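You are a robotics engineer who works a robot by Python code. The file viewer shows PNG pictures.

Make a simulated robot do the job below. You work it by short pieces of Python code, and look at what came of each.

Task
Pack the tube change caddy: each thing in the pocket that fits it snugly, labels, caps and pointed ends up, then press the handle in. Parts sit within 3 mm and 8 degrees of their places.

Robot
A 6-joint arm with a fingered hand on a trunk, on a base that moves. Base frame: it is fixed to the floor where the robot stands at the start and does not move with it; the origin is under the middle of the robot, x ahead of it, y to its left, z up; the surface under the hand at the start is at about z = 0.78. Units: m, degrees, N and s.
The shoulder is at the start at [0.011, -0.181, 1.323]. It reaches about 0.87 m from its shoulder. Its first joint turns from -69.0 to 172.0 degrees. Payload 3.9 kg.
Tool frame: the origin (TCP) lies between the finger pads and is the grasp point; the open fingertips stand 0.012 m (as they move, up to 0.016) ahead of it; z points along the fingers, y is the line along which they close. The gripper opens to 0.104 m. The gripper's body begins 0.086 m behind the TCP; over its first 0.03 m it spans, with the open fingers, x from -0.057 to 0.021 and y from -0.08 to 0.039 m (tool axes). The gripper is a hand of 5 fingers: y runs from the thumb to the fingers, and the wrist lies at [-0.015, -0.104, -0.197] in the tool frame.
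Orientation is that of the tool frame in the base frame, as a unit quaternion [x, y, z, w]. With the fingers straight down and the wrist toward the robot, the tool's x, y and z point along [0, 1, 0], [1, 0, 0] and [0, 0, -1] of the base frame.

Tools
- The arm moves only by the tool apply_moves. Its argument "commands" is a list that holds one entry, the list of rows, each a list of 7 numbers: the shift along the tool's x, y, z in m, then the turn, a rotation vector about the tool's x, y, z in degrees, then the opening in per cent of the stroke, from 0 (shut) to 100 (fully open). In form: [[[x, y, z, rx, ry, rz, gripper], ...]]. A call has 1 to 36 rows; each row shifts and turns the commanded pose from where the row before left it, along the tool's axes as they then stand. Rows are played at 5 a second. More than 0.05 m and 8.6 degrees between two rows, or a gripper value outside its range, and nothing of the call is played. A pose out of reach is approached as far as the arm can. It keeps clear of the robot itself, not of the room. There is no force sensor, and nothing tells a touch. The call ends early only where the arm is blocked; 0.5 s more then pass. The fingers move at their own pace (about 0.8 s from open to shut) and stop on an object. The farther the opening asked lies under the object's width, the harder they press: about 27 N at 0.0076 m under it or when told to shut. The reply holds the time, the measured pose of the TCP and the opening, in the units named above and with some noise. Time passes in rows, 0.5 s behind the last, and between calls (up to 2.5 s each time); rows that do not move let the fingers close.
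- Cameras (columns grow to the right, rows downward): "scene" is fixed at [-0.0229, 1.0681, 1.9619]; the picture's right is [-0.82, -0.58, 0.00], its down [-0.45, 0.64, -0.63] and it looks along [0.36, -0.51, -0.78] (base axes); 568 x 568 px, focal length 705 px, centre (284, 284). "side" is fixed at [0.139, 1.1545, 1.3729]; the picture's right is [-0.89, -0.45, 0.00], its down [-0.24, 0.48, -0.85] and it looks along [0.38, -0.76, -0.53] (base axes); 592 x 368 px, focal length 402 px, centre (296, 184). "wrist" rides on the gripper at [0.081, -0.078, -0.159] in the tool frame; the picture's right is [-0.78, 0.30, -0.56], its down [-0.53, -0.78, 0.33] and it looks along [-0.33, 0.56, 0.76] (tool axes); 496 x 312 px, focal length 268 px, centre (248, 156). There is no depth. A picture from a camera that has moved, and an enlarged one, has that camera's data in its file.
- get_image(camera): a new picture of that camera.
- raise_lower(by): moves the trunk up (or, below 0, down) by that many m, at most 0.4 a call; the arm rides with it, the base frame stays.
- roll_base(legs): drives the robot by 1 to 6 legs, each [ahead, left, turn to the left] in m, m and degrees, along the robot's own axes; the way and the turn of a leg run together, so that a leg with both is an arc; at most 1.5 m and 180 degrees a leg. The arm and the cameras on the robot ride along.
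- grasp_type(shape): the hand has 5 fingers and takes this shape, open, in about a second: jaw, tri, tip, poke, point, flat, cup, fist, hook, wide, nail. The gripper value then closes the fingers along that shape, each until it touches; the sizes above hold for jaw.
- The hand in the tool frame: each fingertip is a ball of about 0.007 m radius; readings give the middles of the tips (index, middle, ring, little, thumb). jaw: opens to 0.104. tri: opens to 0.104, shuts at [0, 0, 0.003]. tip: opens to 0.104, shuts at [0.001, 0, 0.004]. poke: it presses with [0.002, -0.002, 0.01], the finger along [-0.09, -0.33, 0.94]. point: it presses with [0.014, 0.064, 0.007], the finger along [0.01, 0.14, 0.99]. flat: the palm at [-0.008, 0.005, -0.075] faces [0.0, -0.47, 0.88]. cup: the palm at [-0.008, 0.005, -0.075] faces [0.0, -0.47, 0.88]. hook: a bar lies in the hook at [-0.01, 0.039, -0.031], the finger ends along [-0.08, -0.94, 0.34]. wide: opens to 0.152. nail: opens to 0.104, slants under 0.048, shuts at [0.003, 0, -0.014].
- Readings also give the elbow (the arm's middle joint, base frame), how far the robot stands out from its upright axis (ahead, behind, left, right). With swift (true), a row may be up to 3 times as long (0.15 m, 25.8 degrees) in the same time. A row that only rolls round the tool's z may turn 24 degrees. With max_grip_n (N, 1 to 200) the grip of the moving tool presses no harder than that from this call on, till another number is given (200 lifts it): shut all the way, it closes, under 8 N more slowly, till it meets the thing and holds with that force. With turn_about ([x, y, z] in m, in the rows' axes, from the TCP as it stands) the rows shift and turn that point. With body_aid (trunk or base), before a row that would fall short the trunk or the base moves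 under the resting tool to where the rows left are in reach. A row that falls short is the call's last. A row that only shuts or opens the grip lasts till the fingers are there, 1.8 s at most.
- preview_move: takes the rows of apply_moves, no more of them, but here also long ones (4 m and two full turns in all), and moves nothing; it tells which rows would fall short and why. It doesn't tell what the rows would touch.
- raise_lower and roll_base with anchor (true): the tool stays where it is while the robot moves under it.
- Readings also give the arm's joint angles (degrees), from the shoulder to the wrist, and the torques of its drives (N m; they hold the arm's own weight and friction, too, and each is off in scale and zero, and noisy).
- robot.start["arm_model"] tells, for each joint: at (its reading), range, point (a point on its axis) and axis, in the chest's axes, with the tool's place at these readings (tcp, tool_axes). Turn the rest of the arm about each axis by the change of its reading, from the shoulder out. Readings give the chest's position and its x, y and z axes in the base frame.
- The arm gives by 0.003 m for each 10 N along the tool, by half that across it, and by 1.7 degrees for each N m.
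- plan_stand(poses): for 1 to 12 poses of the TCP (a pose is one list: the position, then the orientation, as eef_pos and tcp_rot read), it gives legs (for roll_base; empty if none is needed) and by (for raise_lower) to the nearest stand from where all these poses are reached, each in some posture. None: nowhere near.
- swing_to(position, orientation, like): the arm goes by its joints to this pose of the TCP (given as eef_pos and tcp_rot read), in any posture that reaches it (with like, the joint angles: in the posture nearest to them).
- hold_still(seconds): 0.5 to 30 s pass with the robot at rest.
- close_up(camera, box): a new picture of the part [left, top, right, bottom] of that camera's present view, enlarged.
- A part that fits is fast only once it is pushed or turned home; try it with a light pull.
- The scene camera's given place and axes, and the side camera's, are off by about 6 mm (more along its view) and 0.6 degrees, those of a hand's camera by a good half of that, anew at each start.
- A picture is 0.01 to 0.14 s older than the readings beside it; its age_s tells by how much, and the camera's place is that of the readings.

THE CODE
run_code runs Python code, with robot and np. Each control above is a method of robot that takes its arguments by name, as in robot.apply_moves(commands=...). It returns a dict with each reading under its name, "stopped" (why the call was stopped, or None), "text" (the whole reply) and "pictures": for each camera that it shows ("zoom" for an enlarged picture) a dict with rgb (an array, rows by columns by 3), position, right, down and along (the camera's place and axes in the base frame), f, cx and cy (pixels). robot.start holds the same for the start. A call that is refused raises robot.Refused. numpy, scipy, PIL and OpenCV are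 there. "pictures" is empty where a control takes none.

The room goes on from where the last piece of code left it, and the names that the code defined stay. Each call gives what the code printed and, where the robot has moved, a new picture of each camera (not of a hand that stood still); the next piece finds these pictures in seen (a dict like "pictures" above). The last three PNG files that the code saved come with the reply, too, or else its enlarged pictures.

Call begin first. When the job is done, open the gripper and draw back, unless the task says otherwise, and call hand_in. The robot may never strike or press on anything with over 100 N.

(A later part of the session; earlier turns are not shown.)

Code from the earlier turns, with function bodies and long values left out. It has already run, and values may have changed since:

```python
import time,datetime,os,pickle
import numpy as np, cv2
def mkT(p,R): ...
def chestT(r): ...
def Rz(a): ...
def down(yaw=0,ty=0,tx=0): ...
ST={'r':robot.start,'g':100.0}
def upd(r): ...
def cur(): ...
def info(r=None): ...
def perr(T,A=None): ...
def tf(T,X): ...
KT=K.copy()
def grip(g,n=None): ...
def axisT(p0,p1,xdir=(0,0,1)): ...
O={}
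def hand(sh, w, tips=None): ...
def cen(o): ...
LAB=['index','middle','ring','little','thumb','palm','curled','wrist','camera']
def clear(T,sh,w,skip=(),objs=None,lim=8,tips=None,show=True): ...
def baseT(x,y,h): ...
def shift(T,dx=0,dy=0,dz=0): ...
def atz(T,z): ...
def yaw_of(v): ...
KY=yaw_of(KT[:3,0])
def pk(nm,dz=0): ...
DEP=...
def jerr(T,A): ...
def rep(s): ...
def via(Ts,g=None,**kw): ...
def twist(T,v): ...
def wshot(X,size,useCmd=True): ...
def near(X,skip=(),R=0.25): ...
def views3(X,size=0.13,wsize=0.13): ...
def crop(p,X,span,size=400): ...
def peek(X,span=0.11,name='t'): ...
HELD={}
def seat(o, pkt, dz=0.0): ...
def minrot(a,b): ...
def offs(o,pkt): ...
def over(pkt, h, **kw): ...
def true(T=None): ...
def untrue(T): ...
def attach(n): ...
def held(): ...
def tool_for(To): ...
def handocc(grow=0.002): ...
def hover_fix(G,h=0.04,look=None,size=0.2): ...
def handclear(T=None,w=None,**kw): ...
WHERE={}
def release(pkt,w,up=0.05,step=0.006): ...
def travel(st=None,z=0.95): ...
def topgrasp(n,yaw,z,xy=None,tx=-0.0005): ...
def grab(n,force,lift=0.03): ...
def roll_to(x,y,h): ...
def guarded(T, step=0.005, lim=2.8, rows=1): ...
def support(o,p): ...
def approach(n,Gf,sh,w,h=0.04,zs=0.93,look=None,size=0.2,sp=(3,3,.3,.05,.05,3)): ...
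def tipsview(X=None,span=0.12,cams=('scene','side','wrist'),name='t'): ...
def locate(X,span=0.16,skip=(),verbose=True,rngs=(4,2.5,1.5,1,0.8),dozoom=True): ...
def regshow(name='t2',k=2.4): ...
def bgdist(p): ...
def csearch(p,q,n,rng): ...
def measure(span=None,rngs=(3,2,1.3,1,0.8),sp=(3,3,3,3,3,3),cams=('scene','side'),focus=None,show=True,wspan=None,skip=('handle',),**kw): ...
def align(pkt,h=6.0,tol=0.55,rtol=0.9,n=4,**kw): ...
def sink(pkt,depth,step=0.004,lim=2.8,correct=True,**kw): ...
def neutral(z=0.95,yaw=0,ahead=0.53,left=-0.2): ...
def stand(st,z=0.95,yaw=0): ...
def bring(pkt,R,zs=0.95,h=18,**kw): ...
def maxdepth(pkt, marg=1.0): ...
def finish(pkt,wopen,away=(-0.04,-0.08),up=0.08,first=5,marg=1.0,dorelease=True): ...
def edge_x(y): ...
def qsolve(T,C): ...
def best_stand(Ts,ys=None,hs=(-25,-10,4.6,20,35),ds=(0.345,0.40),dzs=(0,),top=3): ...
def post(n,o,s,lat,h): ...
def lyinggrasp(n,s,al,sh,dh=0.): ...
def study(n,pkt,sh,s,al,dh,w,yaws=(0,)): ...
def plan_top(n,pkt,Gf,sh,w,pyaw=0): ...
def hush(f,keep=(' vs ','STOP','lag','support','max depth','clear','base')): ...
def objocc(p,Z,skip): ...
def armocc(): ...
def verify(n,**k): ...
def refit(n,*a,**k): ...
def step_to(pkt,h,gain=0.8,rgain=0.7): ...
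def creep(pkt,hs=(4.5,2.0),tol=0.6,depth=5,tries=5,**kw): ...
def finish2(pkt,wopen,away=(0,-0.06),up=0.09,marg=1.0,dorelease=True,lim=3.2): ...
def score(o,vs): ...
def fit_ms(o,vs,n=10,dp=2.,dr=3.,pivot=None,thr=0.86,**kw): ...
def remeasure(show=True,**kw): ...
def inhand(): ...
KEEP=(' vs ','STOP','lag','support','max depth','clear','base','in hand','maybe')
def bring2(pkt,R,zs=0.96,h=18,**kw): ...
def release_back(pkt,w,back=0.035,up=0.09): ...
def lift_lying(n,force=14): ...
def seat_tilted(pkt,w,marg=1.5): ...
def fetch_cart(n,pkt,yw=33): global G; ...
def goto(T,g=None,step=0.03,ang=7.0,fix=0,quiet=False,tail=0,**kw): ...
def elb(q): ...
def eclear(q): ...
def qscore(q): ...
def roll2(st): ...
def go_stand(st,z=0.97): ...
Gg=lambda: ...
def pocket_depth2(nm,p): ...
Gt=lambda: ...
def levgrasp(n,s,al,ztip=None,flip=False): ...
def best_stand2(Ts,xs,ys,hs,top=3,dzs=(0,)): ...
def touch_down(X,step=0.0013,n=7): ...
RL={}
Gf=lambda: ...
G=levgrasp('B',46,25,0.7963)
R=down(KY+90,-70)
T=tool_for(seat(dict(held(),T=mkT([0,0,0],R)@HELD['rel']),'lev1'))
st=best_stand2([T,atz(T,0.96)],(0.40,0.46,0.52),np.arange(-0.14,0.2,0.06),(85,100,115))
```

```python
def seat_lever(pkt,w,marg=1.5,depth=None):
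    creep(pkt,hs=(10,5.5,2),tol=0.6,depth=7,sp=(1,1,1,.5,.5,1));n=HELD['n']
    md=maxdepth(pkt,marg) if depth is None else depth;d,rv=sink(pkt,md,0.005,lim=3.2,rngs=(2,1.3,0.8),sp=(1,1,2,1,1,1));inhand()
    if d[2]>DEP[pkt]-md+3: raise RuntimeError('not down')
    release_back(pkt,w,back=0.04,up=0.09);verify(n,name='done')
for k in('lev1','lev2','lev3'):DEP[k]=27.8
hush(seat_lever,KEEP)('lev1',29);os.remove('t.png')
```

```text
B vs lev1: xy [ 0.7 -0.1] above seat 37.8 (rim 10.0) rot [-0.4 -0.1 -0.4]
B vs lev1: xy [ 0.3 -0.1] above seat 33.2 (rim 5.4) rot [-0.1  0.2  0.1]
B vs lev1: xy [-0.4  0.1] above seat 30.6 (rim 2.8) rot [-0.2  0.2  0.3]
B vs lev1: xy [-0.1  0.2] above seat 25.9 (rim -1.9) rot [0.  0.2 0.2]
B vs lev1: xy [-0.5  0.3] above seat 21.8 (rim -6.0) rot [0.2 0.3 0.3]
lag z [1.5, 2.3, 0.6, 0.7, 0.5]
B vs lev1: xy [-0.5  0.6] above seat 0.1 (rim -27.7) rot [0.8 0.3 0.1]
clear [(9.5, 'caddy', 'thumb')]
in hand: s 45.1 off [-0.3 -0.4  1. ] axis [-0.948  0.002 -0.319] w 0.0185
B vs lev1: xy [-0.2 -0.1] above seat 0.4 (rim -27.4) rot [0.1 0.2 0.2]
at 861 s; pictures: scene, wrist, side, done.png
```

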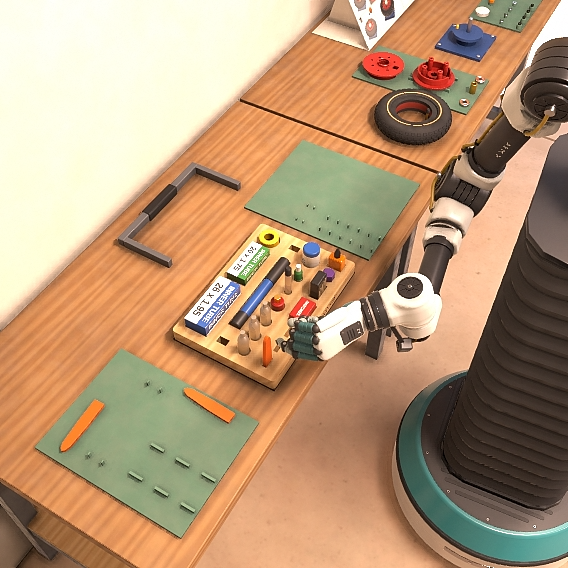

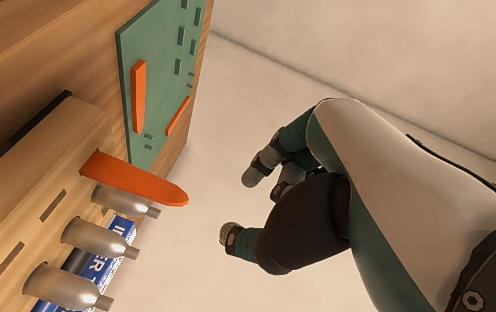

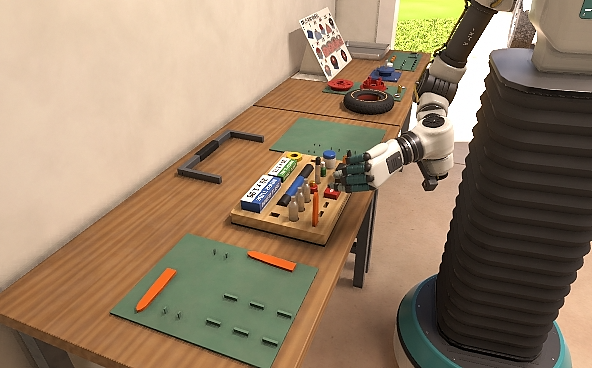

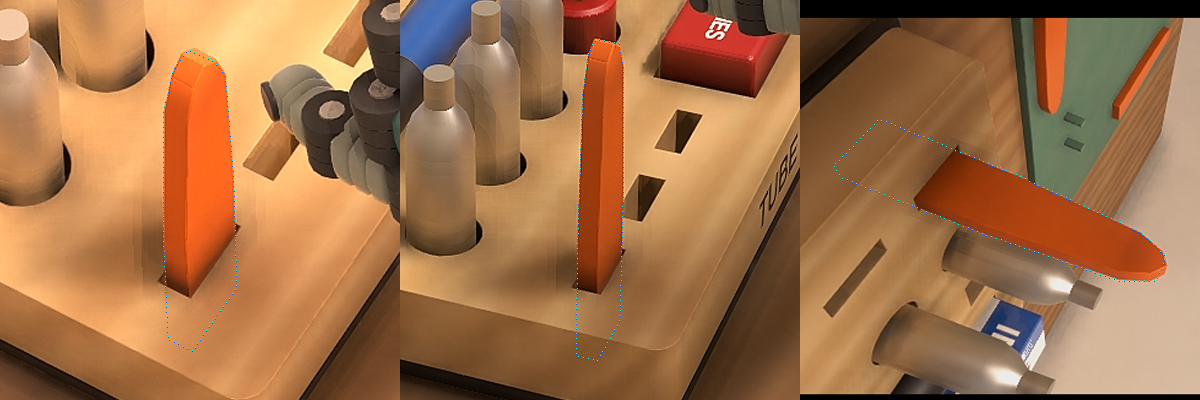

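```python
_hand0=_hand0 if '_hand0' in globals() else hand
def hand(sh,w,tips=None):
    if sh!='nail': return _hand0(sh,w,tips)
    S=_hand0('tip',w);S=S[(S[:,4]!=0)&(S[:,4]!=4)];L=[];h=w/2+7
    tp=np.array(tips)*1000 if tips is not None else np.array([[2.5,h,-14.5]]*4+[[2,-h,-15]])
    def seg(a,b,ra,rb,lab):
        a=np.array(a,float);b=np.array(b,float)
        for t in np.linspace(0,1,max(2,int(np.linalg.norm(b-a)/4)+1)): L.append([*((a+(b-a)*t)/1000),(ra+(rb-ra)*t)/1000,lab])
    t=tp[4];ip=[2,t[1]-23,-22];seg(t,ip,7.5,8.5,4);seg(ip,[1,-43,-54],9,10.5,4)
    t=tp[0];d=[3,t[1]+17.5,-19.5];pp=[6,t[1]+31,-41];seg(t,d,7,7.5,0);seg(d,pp,7.5,8.3,0);seg(pp,[11,32,-83],8.5,9.5,0)
    return np.vstack([S,L])
def nailgrasp(n,s,ztip,flip=False,dy=0):
    o=O[n];a=o['T'][:3,2].copy();a[2]=0;a/=np.linalg.norm(a);R=down(yaw_of(-a)-90+(180 if flip else 0));c=tf(o['T'],[0,0,s/1000]);c[2]=ztip
    return mkT(c-R@np.array([0.0022,-dy,-0.0147]),R)
def on_rails(ra,rb,s0):
    # lever pose with its blunt end s0 before rail ra
    a=RL[ra]['T'][:3,3];b=RL[rb]['T'][:3,3];d=(b-a)/np.linalg.norm(b-a);p0=a-d*s0/1000;p0[2]=0.7857+0.0083+0.0036
    return axisT(p0*1000,(p0+d*0.1)*1000)
G=nailgrasp('C',52,0.793);TL=on_rails('R5','R2',33);T=TL@np.linalg.inv(np.linalg.inv(G)@O['C']['T']);print(yaw_of(G[:3,1]),yaw_of(T[:3,1]))
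sC=best_stand2([G,atz(G,0.9)],(0.345,0.42,0.5),(0.3,0.4,0.5,0.58),(35,50,65),top=1)
sR=best_stand2([T,atz(T,0.9)],(0.345,0.42,0.5),(0.5,0.58),(35,50,65),top=1)
go_stand(sC,0.97)
Gf=lambda:nailgrasp('C',52,0.7975,dy=0.0012)
G=hush(approach,KEEP)('C',Gf,'nail',31,h=0.035,look=cen(O['C']),size=0.13,sp=(3,3,.3,.3,.3,2));q=locate(cen(O['C']),0.12);print(perr(G,true())[0],ST['r']['fingertips']);tipsview(cen(O['C']),0.08)
```

```text
90.78125766160862 4.837119243749995
(41.0, (-0.053, 0.3, 65), 0, [[17, 22, 70, 44, -58, -40], [15, 29, 92, 44, -73, -25]])
(32.1, (-0.149, 0.5, 65), 0, [[17, 12, 65, -22, -63, 66], [17, 15, 86, -16, -83, 57]])
base [-0.0497, 0.2972, 64.2]
support [(192, 1.0), (255, 0.97), (209, 1.0)]
clear [(4.5, 'matL', 'index')]
lag z [2.5, -0.2, 1.4, 0.9]
E [-1.2  -1.94  2.03  0.01 -0.01  0.33] read-cmd [-0.  -1.1  0.6] (352, 0.16)
[ 0.0525  1.247  -1.4004] [[0.0022, 0.0233, -0.0137], [-0.0087, -0.0041, -0.0472], [-0.0253, -0.0071, -0.0549], [-0.0356, -0.008, -0.062], [0.0025, -0.0229, -0.0146]]
at 877 s; pictures: scene, wrist, side, pre.png, t.png
```

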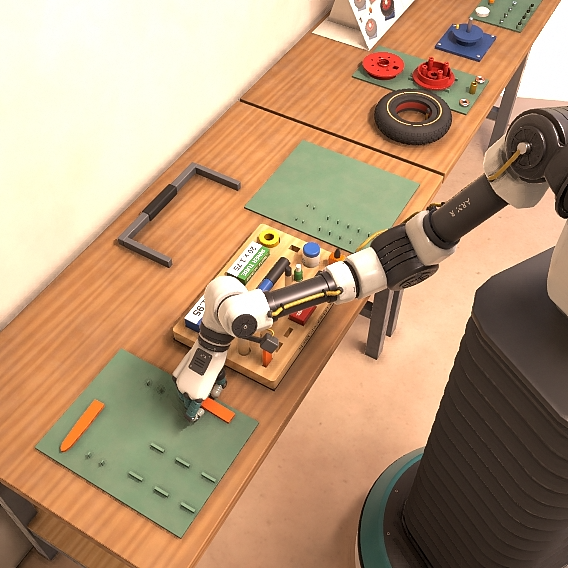

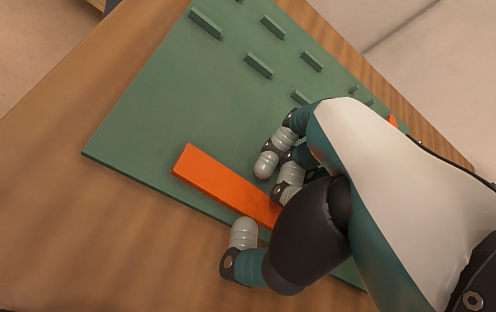

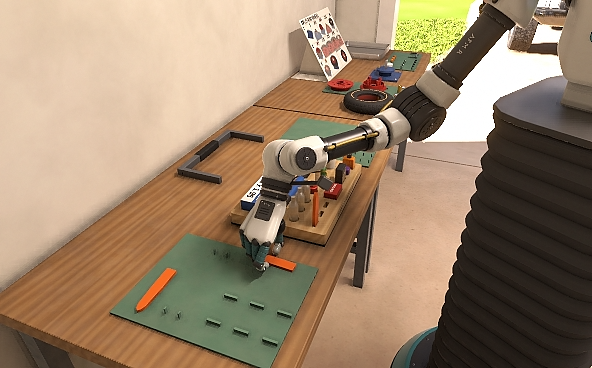

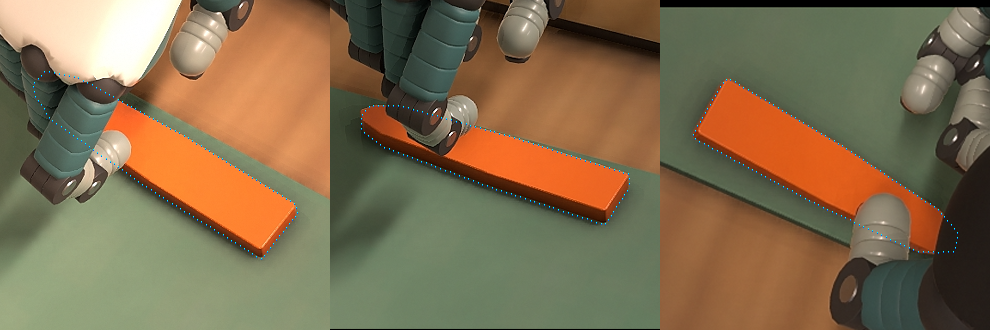

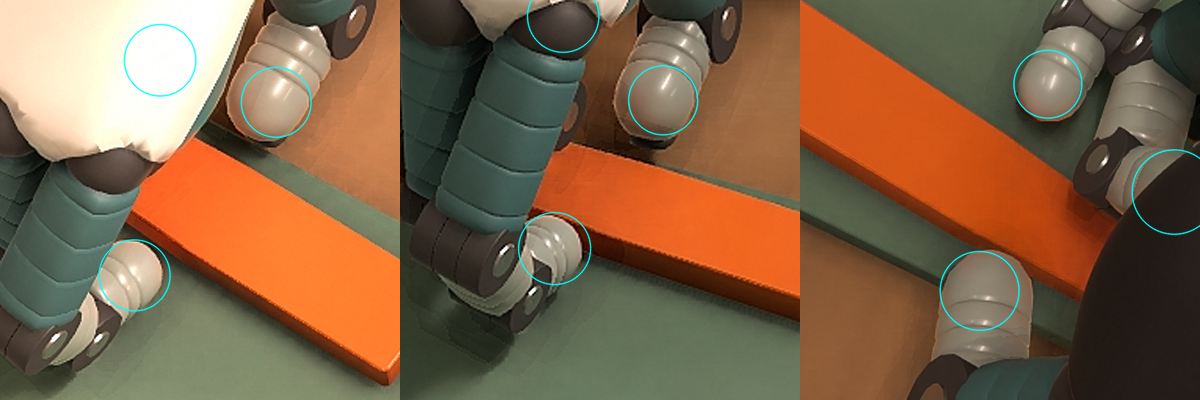

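```python
def nail_down(n,dy,zt=0.7935,s=52,flip=False):
    G=nailgrasp(n,s,0.7985,flip,dy);goto(untrue(G),step=0.003,quiet=True,tail=1);X=cen(O[n]);locate(X,dozoom=False,verbose=False)
    z0=tf(true(),[0,0,-0.0147])[2];c0=ST['cmd'][2,3];log=[]
    for z in np.linspace(z0,zt,5)[1:]:
        goto(atz(ST['cmd'],c0+z-z0),quiet=True,tail=1);locate(X,dozoom=False,verbose=False);zz=tf(true(),[0,0,-0.0147])[2];log.append((round(z*1000,1),round(zz*1000,1)))
    print('lag (wanted, got)',[(float(a),float(b)) for a,b in log])
nail_down('C',0.0032)
grip(0,5);upd(robot.hold_still(seconds=1));print(ST['r']['gripper_width'],ST['r']['fingertips']);attach('C');goto(shift(ST['cmd'],dz=0.016),step=0.004,quiet=True);upd(robot.hold_still(seconds=1));hush(measure)(sp=(3,3,3,6,6,6));o=remeasure();print(ST['r']['gripper_width'],HELD['rel'],tf(HELD['rel'],[0,0,0.052]))
```

```text
lag (wanted, got) [(796.8, 796.4), (795.7, 795.8), (794.6, 795.4), (793.5, 794.9)]
w 0.0185 [[2.4, 15.2, -13.1], [-8.8, -3.9, -50.2], [-25.0, -7.7, -59.4], [-36.3, -7.8, -64.4], [2.1, -17.9, -14.6]]
0.0176 [[0.0024, 0.0153, -0.0136], [-0.0098, -0.0027, -0.057], [-0.026, -0.0062, -0.0634], [-0.037, -0.006, -0.0686], [0.0023, -0.0167, -0.0149]]
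support ms 0.83 [(143, 0.97), (139, 0.96), (152, 0.59)]
0.017 [[-0.0104 -0.0376 -0.9992  0.0567]
 [-0.3743 -0.9265  0.0387 -0.001 ]
 [-0.9273  0.3744 -0.0045 -0.0123]
 [ 0.      0.      0.      1.    ]] [ 0.0047  0.001  -0.0126]
at 885 s; pictures: scene, wrist, side, t.png
```

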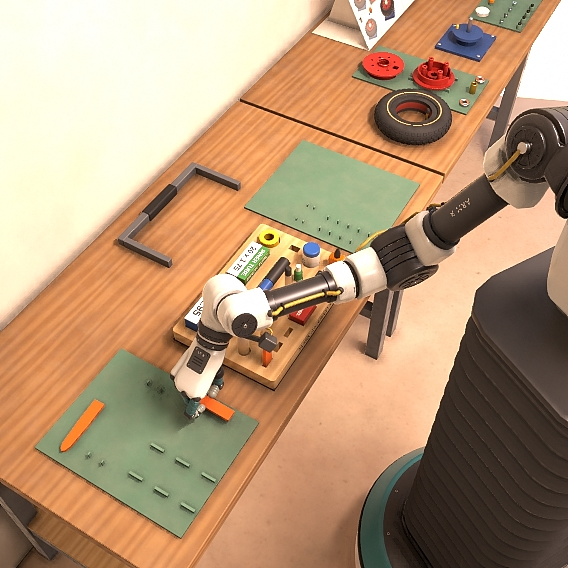

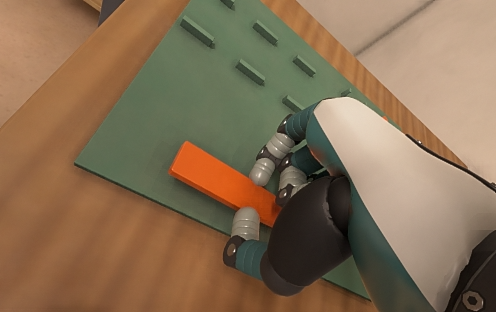

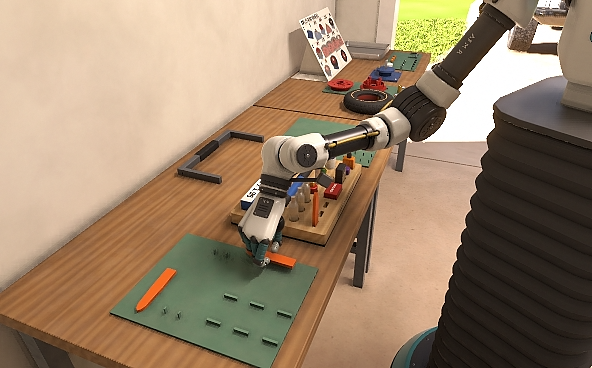

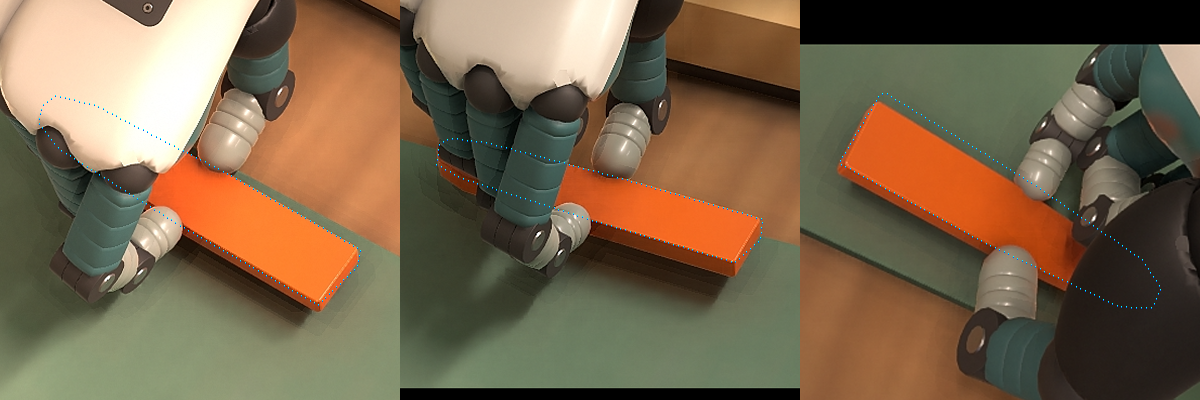

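```python
def level_refit():
    o=held();T=o['T'];a=T[:3,2].copy();a[2]=0;p=tf(T,[0,0,0.052]);p[2]=tf(true(),[0,0,-0.0095])[2];a/=np.linalg.norm(a);p0=p-a*0.052
    HELD['rel']=np.linalg.inv(true())@axisT(p0*1000,(p0+a*0.1)*1000);o=remeasure(dr=1.,sp=(4,4,4,1.5,1.5,3),thr=0.93);print('in hand',np.round(HELD['rel'][:3,[0,2]].T,3).tolist(),tf(HELD['rel'],[0,0,0.052]));return o
level_refit()
TL=on_rails('R5','R2',33);T=tool_for(shift(TL,dz=0.012));print(T[:3,3],qsolve(T,chestT(ST['r'])))
```

```text
support ms 1.0 [(147, 1.0), (148, 0.99), (157, 1.0)]
in hand [[0.003, -0.027, -1.0], [-0.999, 0.036, -0.004]] [ 0.0038  0.0004 -0.0084]
[0.4368 0.7662 0.8007] None
at 885 s; pictures: t.png
```

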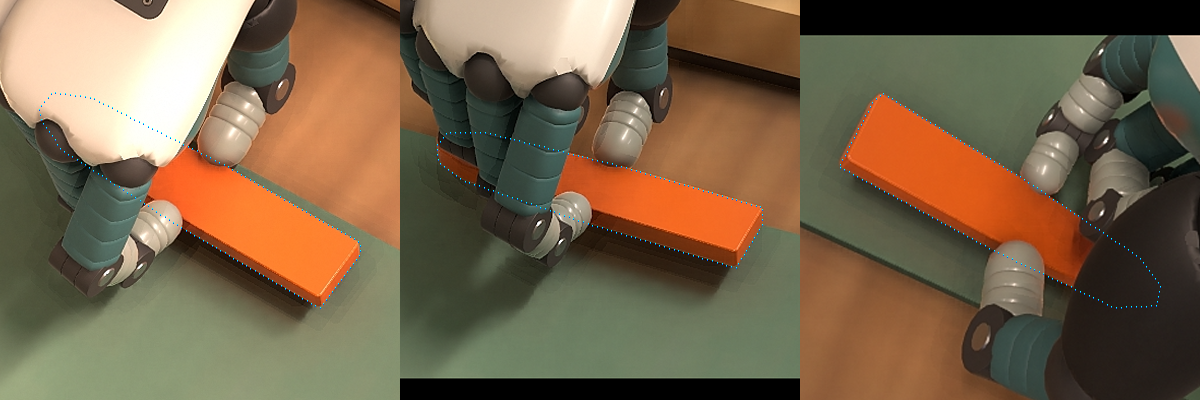

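```python
def roll_anchor(x,y,h):
    b=ST['r']['robot x, y, heading'];d=np.linalg.inv(baseT(*b))@np.array([x,y,0,1]);legs=[[float(d[0]),float(d[1]),0]]
    if abs(h-b[2])>1.5: legs.append([0,0,float(h-b[2])])
    r=upd(robot.roll_base(legs=legs,anchor=True));print('base',r['robot x, y, heading'],'hand moved',np.round(perr(ST['cmd'])[0],1));ST['cmd']=cur();ST['E']=np.zeros(6)
    if r.get('stopped'): raise RuntimeError('base stopped')
def lay(TL,w=33):
    n=HELD['n'];goto(tool_for(shift(TL,dz=0.012)),step=0.012,ang=5,quiet=True,tail=1);measure(sp=(2,2,2,1,1,2));print('lay error',np.round(perr(TL,held()['T'])[0],1),np.round(perr(TL,held()['T'])[1],1))
    goto(tool_for(shift(TL,dz=0.004)),step=0.003,quiet=True,tail=1);measure(sp=(1,1,1,.5,.5,1));print('lay error',np.round(perr(TL,held()['T'])[0],1))
    goto(tool_for(shift(TL,dz=0.0002)),step=0.002,quiet=True,tail=1);grip(w/1.04);HELD.clear();O[n]['T']=TL.copy()
    goto(shift(ST['cmd'],dz=0.04),step=0.008,quiet=True,tail=1);q=locate(cen(O[n]),0.13,skip=[n]);refit(n,q,sp=(3,3,1,1,1,3));print('lay result',O[n]['T'][:3,3],O[n]['T'][:3,2])
goto(shift(ST['cmd'],dz=0.02),step=0.008,quiet=True);goto(mkT([0.46,0.68,0.815],down(55)),step=0.012,ang=4,quiet=True)
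roll_anchor(-0.14,0.49,62)
hush(lay,KEEP+('lay',))(TL);os.remove('t.png')
```

```text
base [-0.1402, 0.4903, 62.4] hand moved [-0.2  0.6  0.1]
lay error [  0.8  -1.7 -13.2] [ 0.4  0.4 -0.4]
lay error [ 0.5  1.  -4.2]
support [(17, 1.0), (220, 1.0), (219, 1.0)]
lay result [0.4339 0.821  0.7981] [ 0.0489 -0.9986 -0.0178]
at 901 s; pictures: scene, wrist, side, pre.png
```

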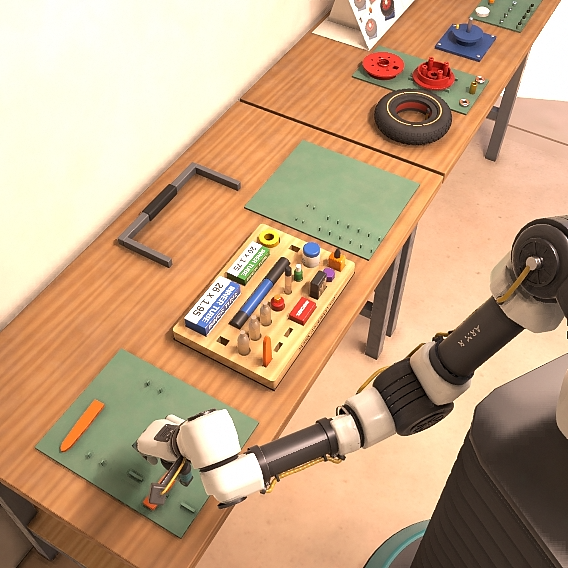

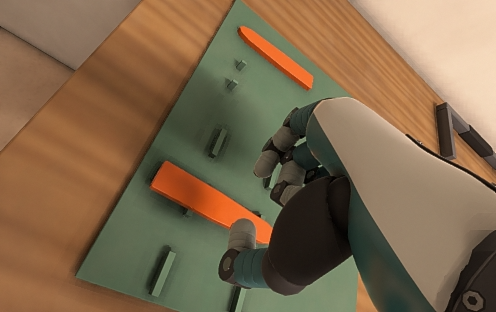

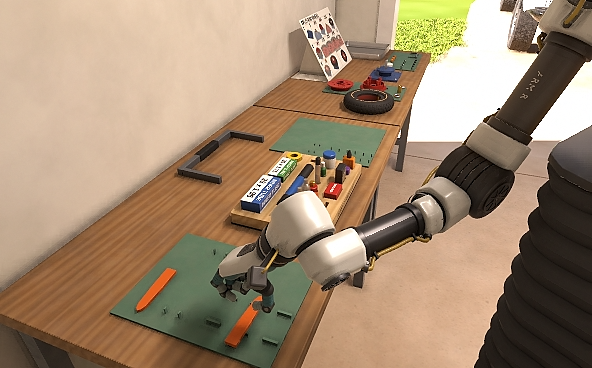

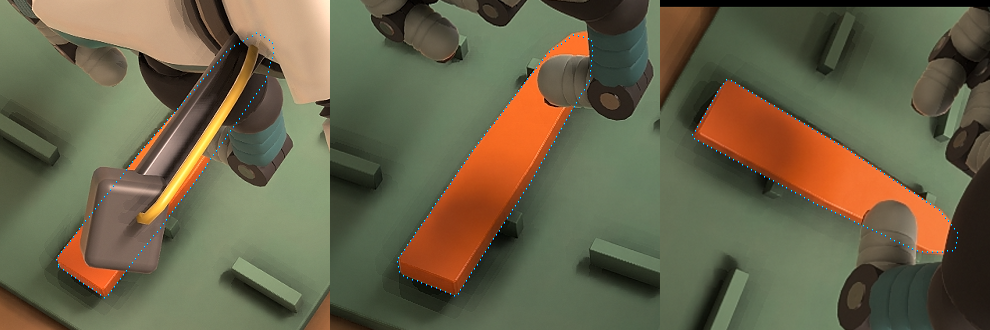

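```python
def levpts(T):
    z=np.linspace(0,109.8,111);w=np.interp(z,[0,49.5,98.3,109.8],[22,22,16.8,7])/2
    return tf(T,np.vstack([np.c_[np.full(111,sx),sy*w,z] for sx in(-3.5,-1.7,0,1.7,3.5) for sy in(-1,1)])/1000)
def levclear(T,w,n='B',tips=None):
    S=hand('tip',w,tips);X=tf(T,S[:,:3]);P=levpts(O[n]['T']);d=np.linalg.norm(X[:,None]-P[None],axis=2).min(1)-S[:,3];return round(d.min()*1000,1),LAB[int(S[d.argmin(),4])]
for s in(70,78):
    G=levgrasp('C',s,20);rel=np.linalg.inv(G)@O['C']['T'];T=seat(dict(O['C'],T=mkT([0,0,0],down(KY+90,-70))@rel),'lev2',0.001)@np.linalg.inv(rel);print(s,levclear(T,17),levclear(T,24),end=' ');clear(G,'tip',30,skip=['C'])
def pinch_lever(n,s=76):
    global G
    Gf=lambda:levgrasp(n,s,20,0.7976);st=best_stand2([Gf(),atz(Gf(),0.92)],(0.345,0.42,0.5,0.56),(0.45,0.52,0.58),(35,50,62),top=1)
    goto(shift(ST['cmd'],dz=0.05),quiet=True)
    if qsolve(Gf(),chestT(ST['r'])) is None or qscore(qsolve(Gf(),chestT(ST['r'])))<15: go_stand(st,0.97)
    G=approach(n,Gf,'tip',30,h=0.035,zs=0.87,look=cen(O[n]),size=0.13,sp=(3,3,.3,.3,.3,2))
    locate(cen(O[n]),dozoom=False);goto(untrue(G),step=0.002,quiet=True,tail=1);locate(cen(O[n]),dozoom=False);print('lag tips',np.round(tf(true(),ST['r']['fingertips'])[[0,4],2],4))
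    grip(0,12);attach(n);goto(shift(ST['cmd'],dz=0.02),step=0.004,quiet=True);upd(robot.hold_still(seconds=2));measure(sp=(3,3,3,6,6,6));remeasure(thr=0.93);inhand();print('in hand',np.round(HELD['rel'][:3,0],3))
hush(pinch_lever,KEEP)('C');os.remove('pre.png')
```

```text
70 (np.float64(3.5), 'index') (np.float64(0.4), 'index') clear [(3.6, 'matL', 'index'), (7.4, 'table', 'index')]
78 (np.float64(3.9), 'index') (np.float64(0.8), 'index') clear [(3.5, 'matL', 'index'), (5.3, 'R2', 'index'), (5.9, 'R1', 'index'), (6.8, 'R3', 'thumb'), (7.3, 'table', 'index')]
support [(257, 1.0), (255, 1.0), (237, 1.0)]
clear [(4.4, 'matL', 'index'), (6.7, 'R1', 'index'), (6.8, 'R3', 'thumb'), (7.0, 'R2', 'index')]
lag z [0.9, 0.4, -0.3, 0.7]
lag tips [0.7971 0.7979]
support ms 1.0 [(216, 1.0), (219, 1.0), (209, 1.0)]
in hand: s 75.9 off [ 0.8  0.2 -2.2] axis [-0.932  0.    -0.363] w 0.0154
in hand [ 0.362  0.072 -0.929]
at 914 s; pictures: scene, wrist, side, t.png
```

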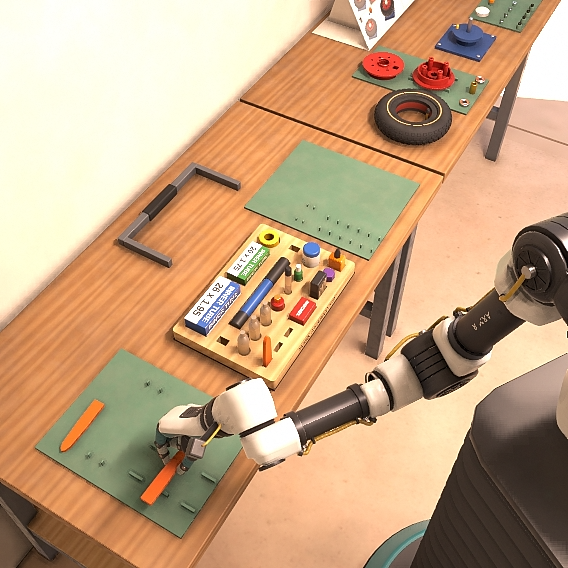

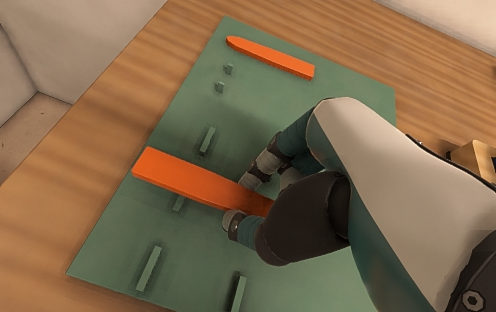

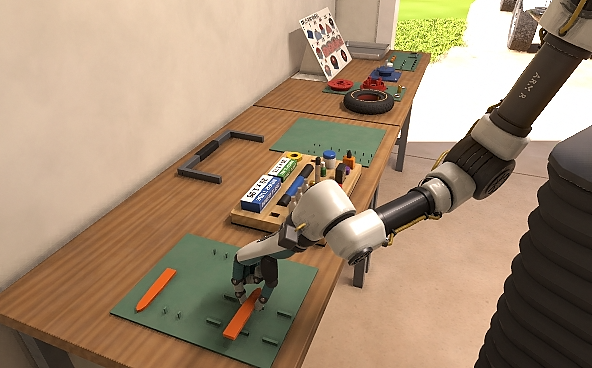

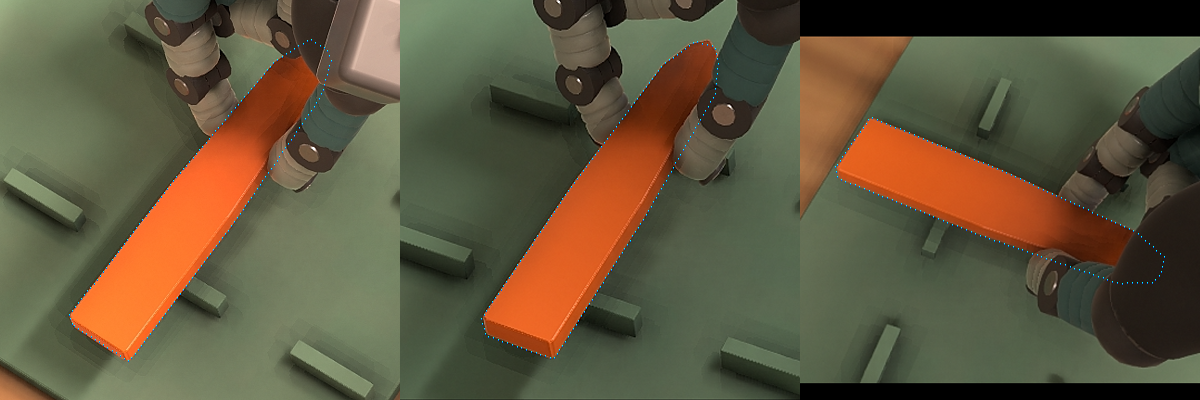

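```python
def carry_lever(pkt):
    R=down(KY+90,-70);T=tool_for(seat(dict(held(),T=mkT([0,0,0],R)@HELD['rel']),pkt))
    st=best_stand2([T,atz(T,1.0)],(0.40,0.46,0.52),np.arange(-0.2,0.1,0.06),(100,112),top=1)
    goto(shift(ST['cmd'],dz=0.06),step=0.015,quiet=True);go_stand(st,1.0);bring2(pkt,R,zs=1.0)
    T=true(tool_for(seat(held(),pkt,0.001)));print('clear neighbour',[levclear(T,23,n) for n in WHERE if WHERE[n].startswith('lev')],levclear(T,15,'B',ST['r']['fingertips']))
hush(carry_lever,KEEP)('lev2')
```

```text
base [0.0048, -0.0711, 99.6]
clear [(10.1, 'B', 'index')]
support ms 0.96 [(108, 0.94), (186, 0.94), (211, 0.99)]
in hand: s 75.1 off [ 0.7  0.3 -1.8] axis [-0.933  0.01  -0.359] w 0.0162
C vs lev2: xy [ 0.7 -0.5] above seat 75.3 (rim 47.5) rot [-0.2  0.5  4.2]
support ms 0.92 [(91, 0.95), (197, 0.89), (211, 0.94)]
in hand: s 75.4 off [ 0.7  0.4 -1.7] axis [-0.935  0.049 -0.352] w 0.0152
C vs lev2: xy [-1.4 -3.2] above seat 45.3 (rim 17.5) rot [-2.5  0.2  0.3]
clear neighbour [(np.float64(0.3), 'index')] (np.float64(3.5), 'index')
at 933 s; pictures: scene, wrist, side, t.png
```

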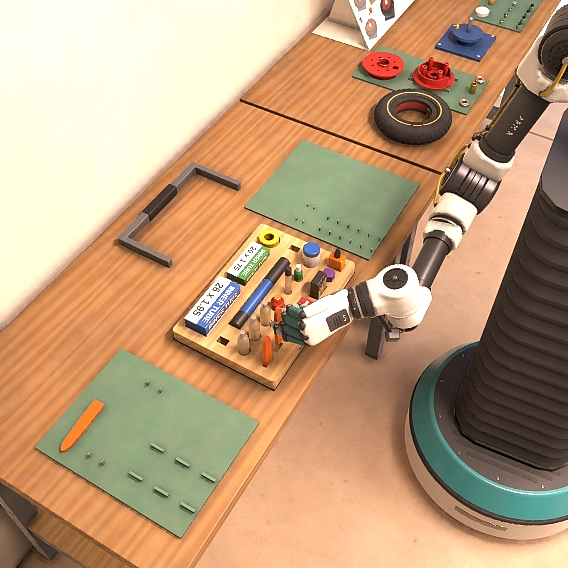

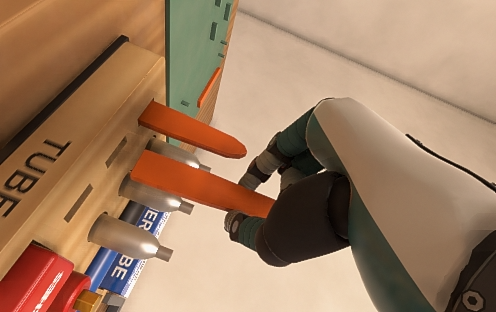

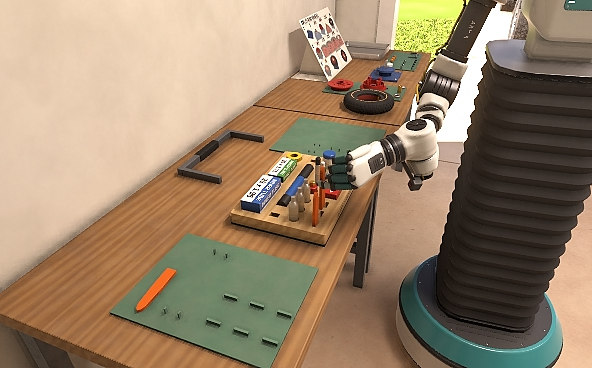

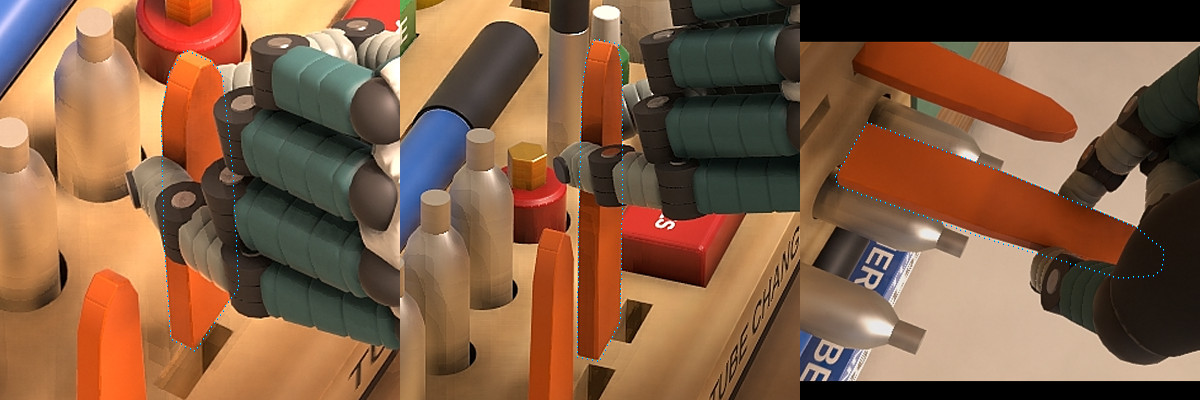

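```python
_measure0=_measure0 if '_measure0' in globals() else measure
def measure(**kw):
    o=_measure0(**kw);s,d=score(o,HELD['vs'])
    if s<0.8 and 'zmin' not in kw: o=remeasure(n=6,dp=1,dr=1.5,show=kw.get('show',True))
    return o
for i in range(2):
    step_to('lev2',15,gain=1,rgain=1);o=hush(measure,KEEP)();offs(o,'lev2');inhand()
hush(seat_lever,KEEP)('lev2',23.5);hush(verify)('B',show=False);os.remove('t.png')
```

```text
C vs lev2: xy [-0.1  0.1] above seat 42.4 (rim 14.6) rot [ 0.3 -0.   0.1]
in hand: s 75.9 off [ 0.3  1.  -0.7] axis [-0.934  0.047 -0.355] w 0.0151
C vs lev2: xy [0.9 0.6] above seat 43.1 (rim 15.3) rot [ 0.5 -0.   0.4]
in hand: s 75.6 off [ 0.3  0.9 -0.6] axis [-0.934  0.043 -0.354] w 0.0152
] p [434.6 441.9 817.2]  res [(94, 0.17), (110, 0.07), (194, 0.18)]
C vs lev2: xy [ 0.6 -0.4] above seat 29.4 (rim 1.6) rot [-0.4 -0.1 -0.5]
E [-0.23 -0.9  -1.52  0.29  0.46 -0.04] read-cmd [ 1.2 -0.4 -1.6] (455, 0.25)
C dx [-0.  -0.   0.1 -0.2  0.   0.2] p [433.2 441.9 817.9]  res [(98, 0.13), (115, 0.06), (195, 0.16)]
C vs lev2: xy [-0.8 -0.4] above seat 30.1 (rim 2.3) rot [0.1 0.2 0.1]
E [-0.29 -0.47 -2.3   0.23  0.44 -0.  ] read-cmd [ 0.6 -0.7 -1.7] (488, 0.25)
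C dx [ 0.2 -0.3  0.3 -1.5 -0.4  0.3] p [434.5 440.6 816.6]  res [(89, 0.15), (108, 0.08), (192, 0.18)]
C vs lev2: xy [ 0.3 -1.8] above seat 28.8 (rim 1.0) rot [-1.5  0.   0.5]
E [-0.01 -0.89 -2.    0.14  0.12 -0.07] read-cmd [ 0.7 -0.1 -2.4] (444, 0.21)
C dx [ 0.3  0.2 -0.  -0.1  0.   0.1] p [435.1 441.5 817.1]  res [(93, 0.21), (112, 0.06), (198, 0.18)]
C vs lev2: xy [ 1.  -0.9] above seat 29.3 (rim 1.5) rot [-0.7 -0.3  0.2]

Traceback (most recent call last):
  File "code103", line 8, in <module>
    hush(seat_lever,KEEP)('lev2',23.5);hush(verify)('B',show=False);os.remove('t.png')
    ~~~~~~~~~~~~~~~~~~~~~^^^^^^^^^^^^^
  File "code55", line 6, in g
    with contextlib.redirect_stdout(b): return f(*a,**k)
                                               ~^^^^^^^^
  File "code96", line 2, in seat_lever
    creep(pkt,hs=(10,5.5,2),tol=0.6,depth=7,sp=(1,1,1,.5,.5,1));n=HELD['n']
    ~~~~~^^^^^^^^^^^^^^^^^^^^^^^^^^^^^^^^^^^^^^^^^^^^^^^^^^^^^^
RuntimeError: not aligned
at 939 s; pictures: scene, wrist, side, t.png
```

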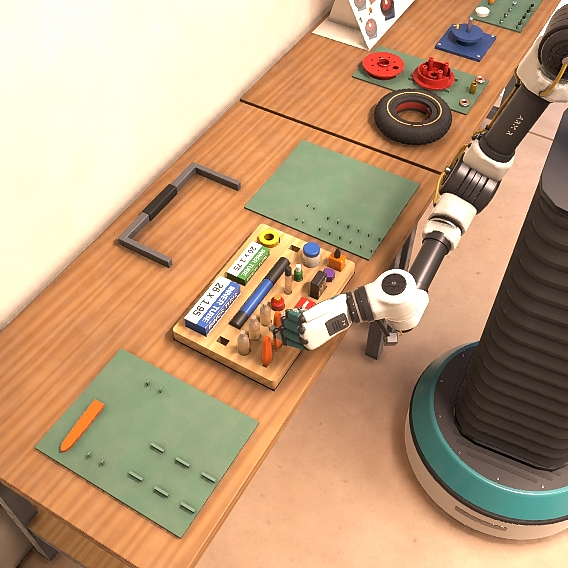

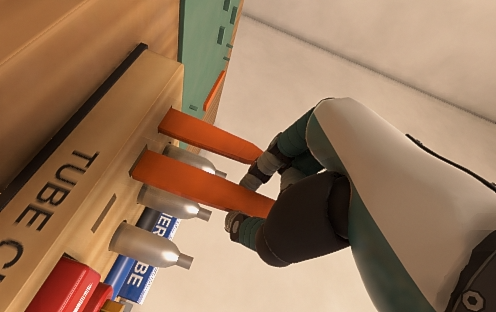

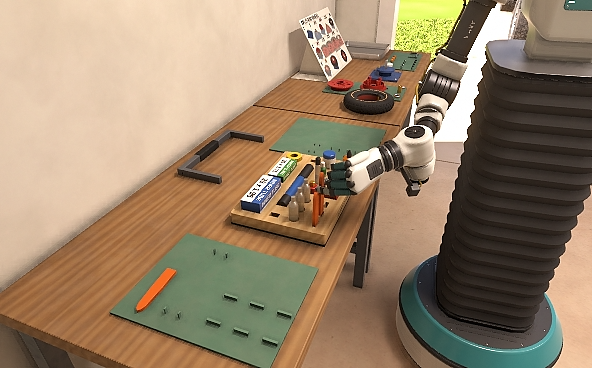

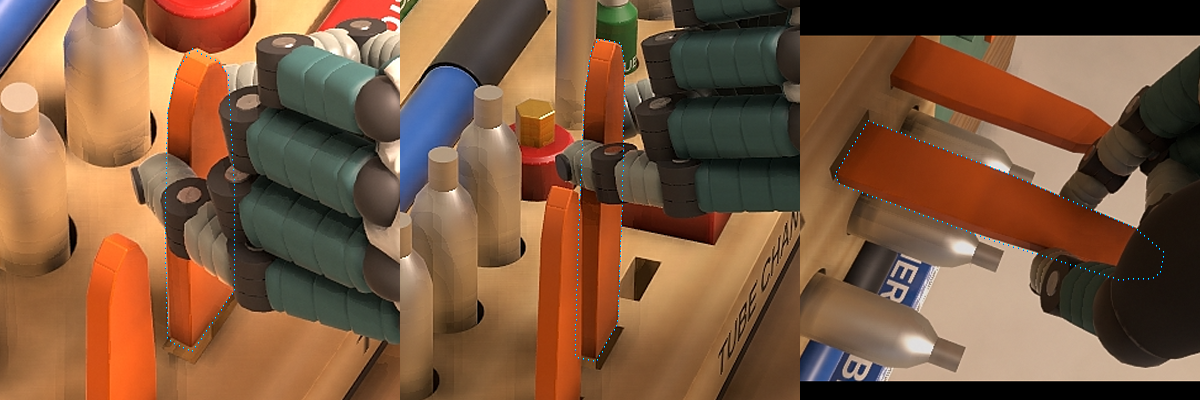

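```python
def creep(pkt,hs=(4.5,2.0),tol=0.6,depth=5,tries=9,gain=0.55,**kw):
    m=dict(rngs=(1.8,1.2,0.8),sp=(1,1,1,.3,.3,.3));m.update(kw)
    for h in hs: step_to(pkt,h,gain=0.8 if h>3 else gain);o=measure(**m);d,rv=offs(o,pkt)
    for i in range(tries):
        if np.abs(d[:2]).max()<tol and np.abs(rv).max()<1.6: break
        step_to(pkt,hs[-1],gain=gain,rgain=0.4);o=measure(**m);d,rv=offs(o,pkt)
    else: raise RuntimeError('not aligned')
    h0=d[2]-DEP[pkt];goto(shift(ST['cmd'],dz=-(h0+2.2)/1000),step=0.002,quiet=True)
    m.update(sp=(1,1,1.5,1,1,.7),zmin=KT[2,3]+0.001);o=measure(**m);d,rv=offs(o,pkt)
    if d[2]-DEP[pkt]>-0.5 and np.abs(d[:2]).max()>1.1: raise RuntimeError('maybe on the rim')
    step_to(pkt,-depth,gain=0.5,rgain=0.3);o=measure(**m);d,rv=offs(o,pkt)
    if d[2]-DEP[pkt]>-depth+2 or np.abs(rv).max()>3.5: raise RuntimeError('not entered cleanly')
def seat_lever(pkt,w,hs=(10,5.5,2),depth=26.5):
    creep(pkt,hs=hs,tol=0.7,depth=6,sp=(1,1,1,.7,.7,1));n=HELD['n']
    d,rv=sink(pkt,depth,0.005,lim=3.2,rngs=(2,1.3,0.8),sp=(1,1,2,1,1,1));inhand()
    if d[2]>DEP[pkt]-depth+3: raise RuntimeError('not down')
    release_back(pkt,w,back=0.04,up=0.07);verify(n,name='done')
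hush(seat_lever,KEEP)('lev2',23,hs=(1.7,));hush(verify)('B',show=False);os.remove('t.png')
```

```text
C vs lev2: xy [-0.1  0.3] above seat 29.7 (rim 1.9) rot [-0.3  0.1  0.2]
C vs lev2: xy [-0.6  0.7] above seat 25.9 (rim -1.9) rot [-0.2  0.1  0.5]
C vs lev2: xy [-0.1 -0.2] above seat 21.3 (rim -6.5) rot [-0.2  0.1  0.6]
lag z [-2.2, 0.2, 0.0, -0.1]
C vs lev2: xy [0.6 1.7] above seat 0.5 (rim -27.3) rot [ 1.2 -0.2  1.2]
clear [(2.7, 'B', 'index')]
in hand: s 75.7 off [-0.   0.6  0. ] axis [-0.934  0.009 -0.357] w 0.0138
C vs lev2: xy [0.3 0. ] above seat 0.4 (rim -27.4) rot [0.1 0.2 2.5]
B vs lev1: xy [-0.1 -0.2] above seat 0.4 (rim -27.4) rot [0.1 0.1 0.1]
at 948 s; pictures: scene, wrist, side, done.png
```

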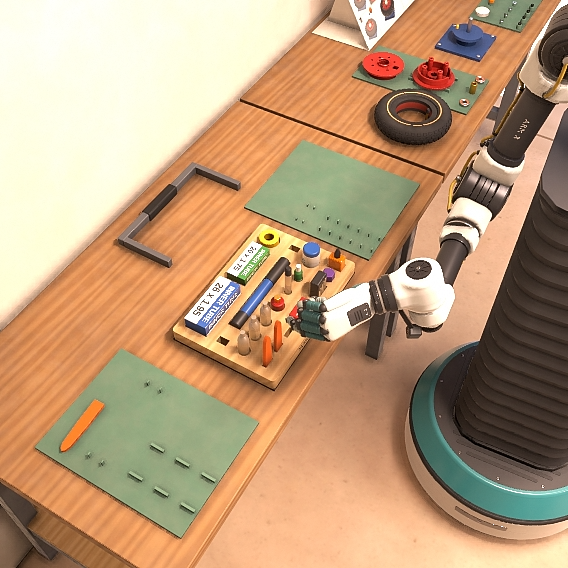

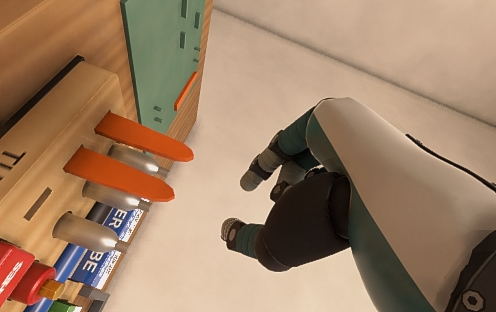

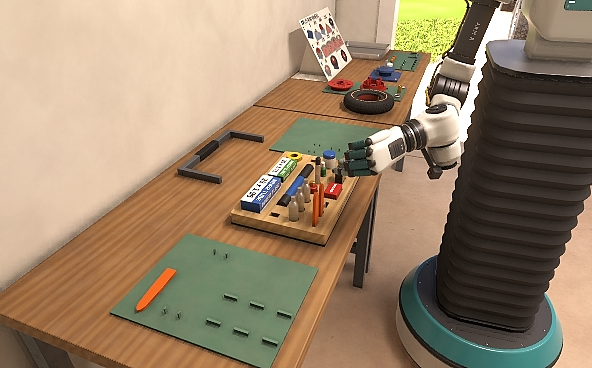

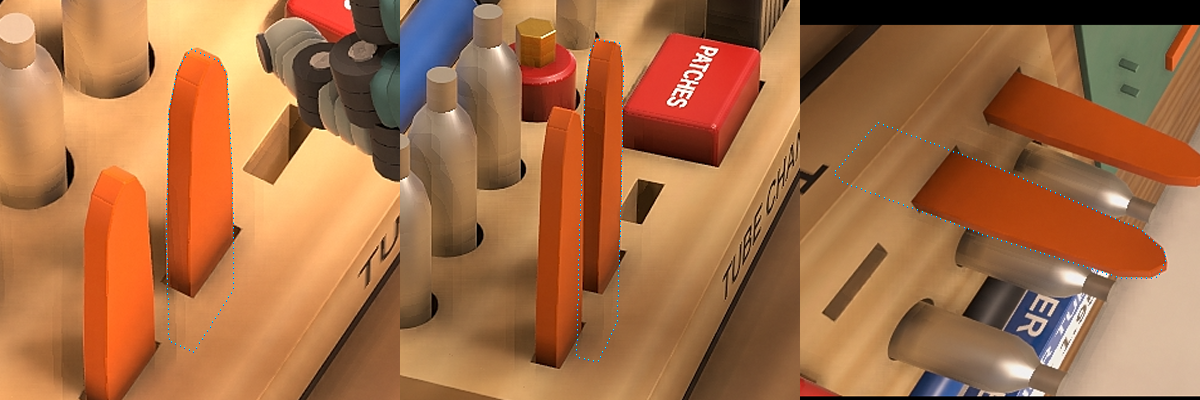

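```python
GA=nailgrasp('A',52,0.793,flip=True);relA=np.linalg.inv(GA)@O['A']['T'];print(yaw_of(GA[:3,1]))
print('pick');sA=best_stand2([GA,atz(GA,0.9)],(0.335,0.38,0.44),(0.5,0.58),(35,50,62),top=2)
for ra,rb,s0 in(('R4','R2',13),('R5','R3',13),('R5','R2',33)):
    TL=on_rails(ra,rb,s0);T=TL@np.linalg.inv(relA);print(ra,rb,'yaw',round(yaw_of(T[:3,1])))
    best_stand2([T,atz(T,0.86)],(0.335,0.39),(0.3,0.4,0.5),(60,80,100),top=1,dzs=(0,-0.1))
    Tsave=O['A']['T'].copy();O['A']['T']=TL;G=levgrasp('A',74,20,0.7976);clear(G,'tip',30,skip=['A']);clear(T,'nail',32,skip=['A']);O['A']['T']=Tsave
```

```text
7.400068280314656
pick
(35.8, (0.01, 0.58, 62), 0, [[12, 19, 67, -13, -57, 59], [11, 26, 90, -4, -79, 55]])
(32.0, (-0.035, 0.58, 62), 0, [[19, 22, 55, -10, -52, 56], [16, 28, 81, -1, -74, 52]])
R4 R2 yaw 143
(32.9, (0.024, 0.4, 80), 0, [[17, 32, 66, 70, -78, -81], [13, 39, 82, 75, -81, -69]])
clear [(2.3, 'R1', 'index'), (4.4, 'matL', 'index')]
clear [(1.3, 'R1', 'thumb'), (2.4, 'R5', 'index'), (7.1, 'matL', 'thumb')]
R5 R3 yaw 143
(35.4, (0.024, 0.4, 80), 0, [[9, 29, 80, 66, -76, -72], [7, 36, 94, 70, -80, -61]])
clear [(2.5, 'R2', 'index'), (4.4, 'matL', 'index')]
clear [(1.3, 'R2', 'thumb'), (2.4, 'R6', 'index'), (7.0, 'matL', 'thumb')]
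R5 R2 yaw -175
(16.2, (-0.031, 0.4, 100), 0, [[16, 47, 43, 82, -95, -122], [2, 60, 66, 99, -92, -108]])
clear [(4.4, 'matL', 'index'), (7.6, 'R1', 'index'), (7.6, 'R2', 'thumb'), (7.8, 'R3', 'thumb')]
clear [(7.1, 'R4', 'thumb'), (7.1, 'matL', 'thumb')]
at 948 s; pictures: none, as the robot has not moved
```

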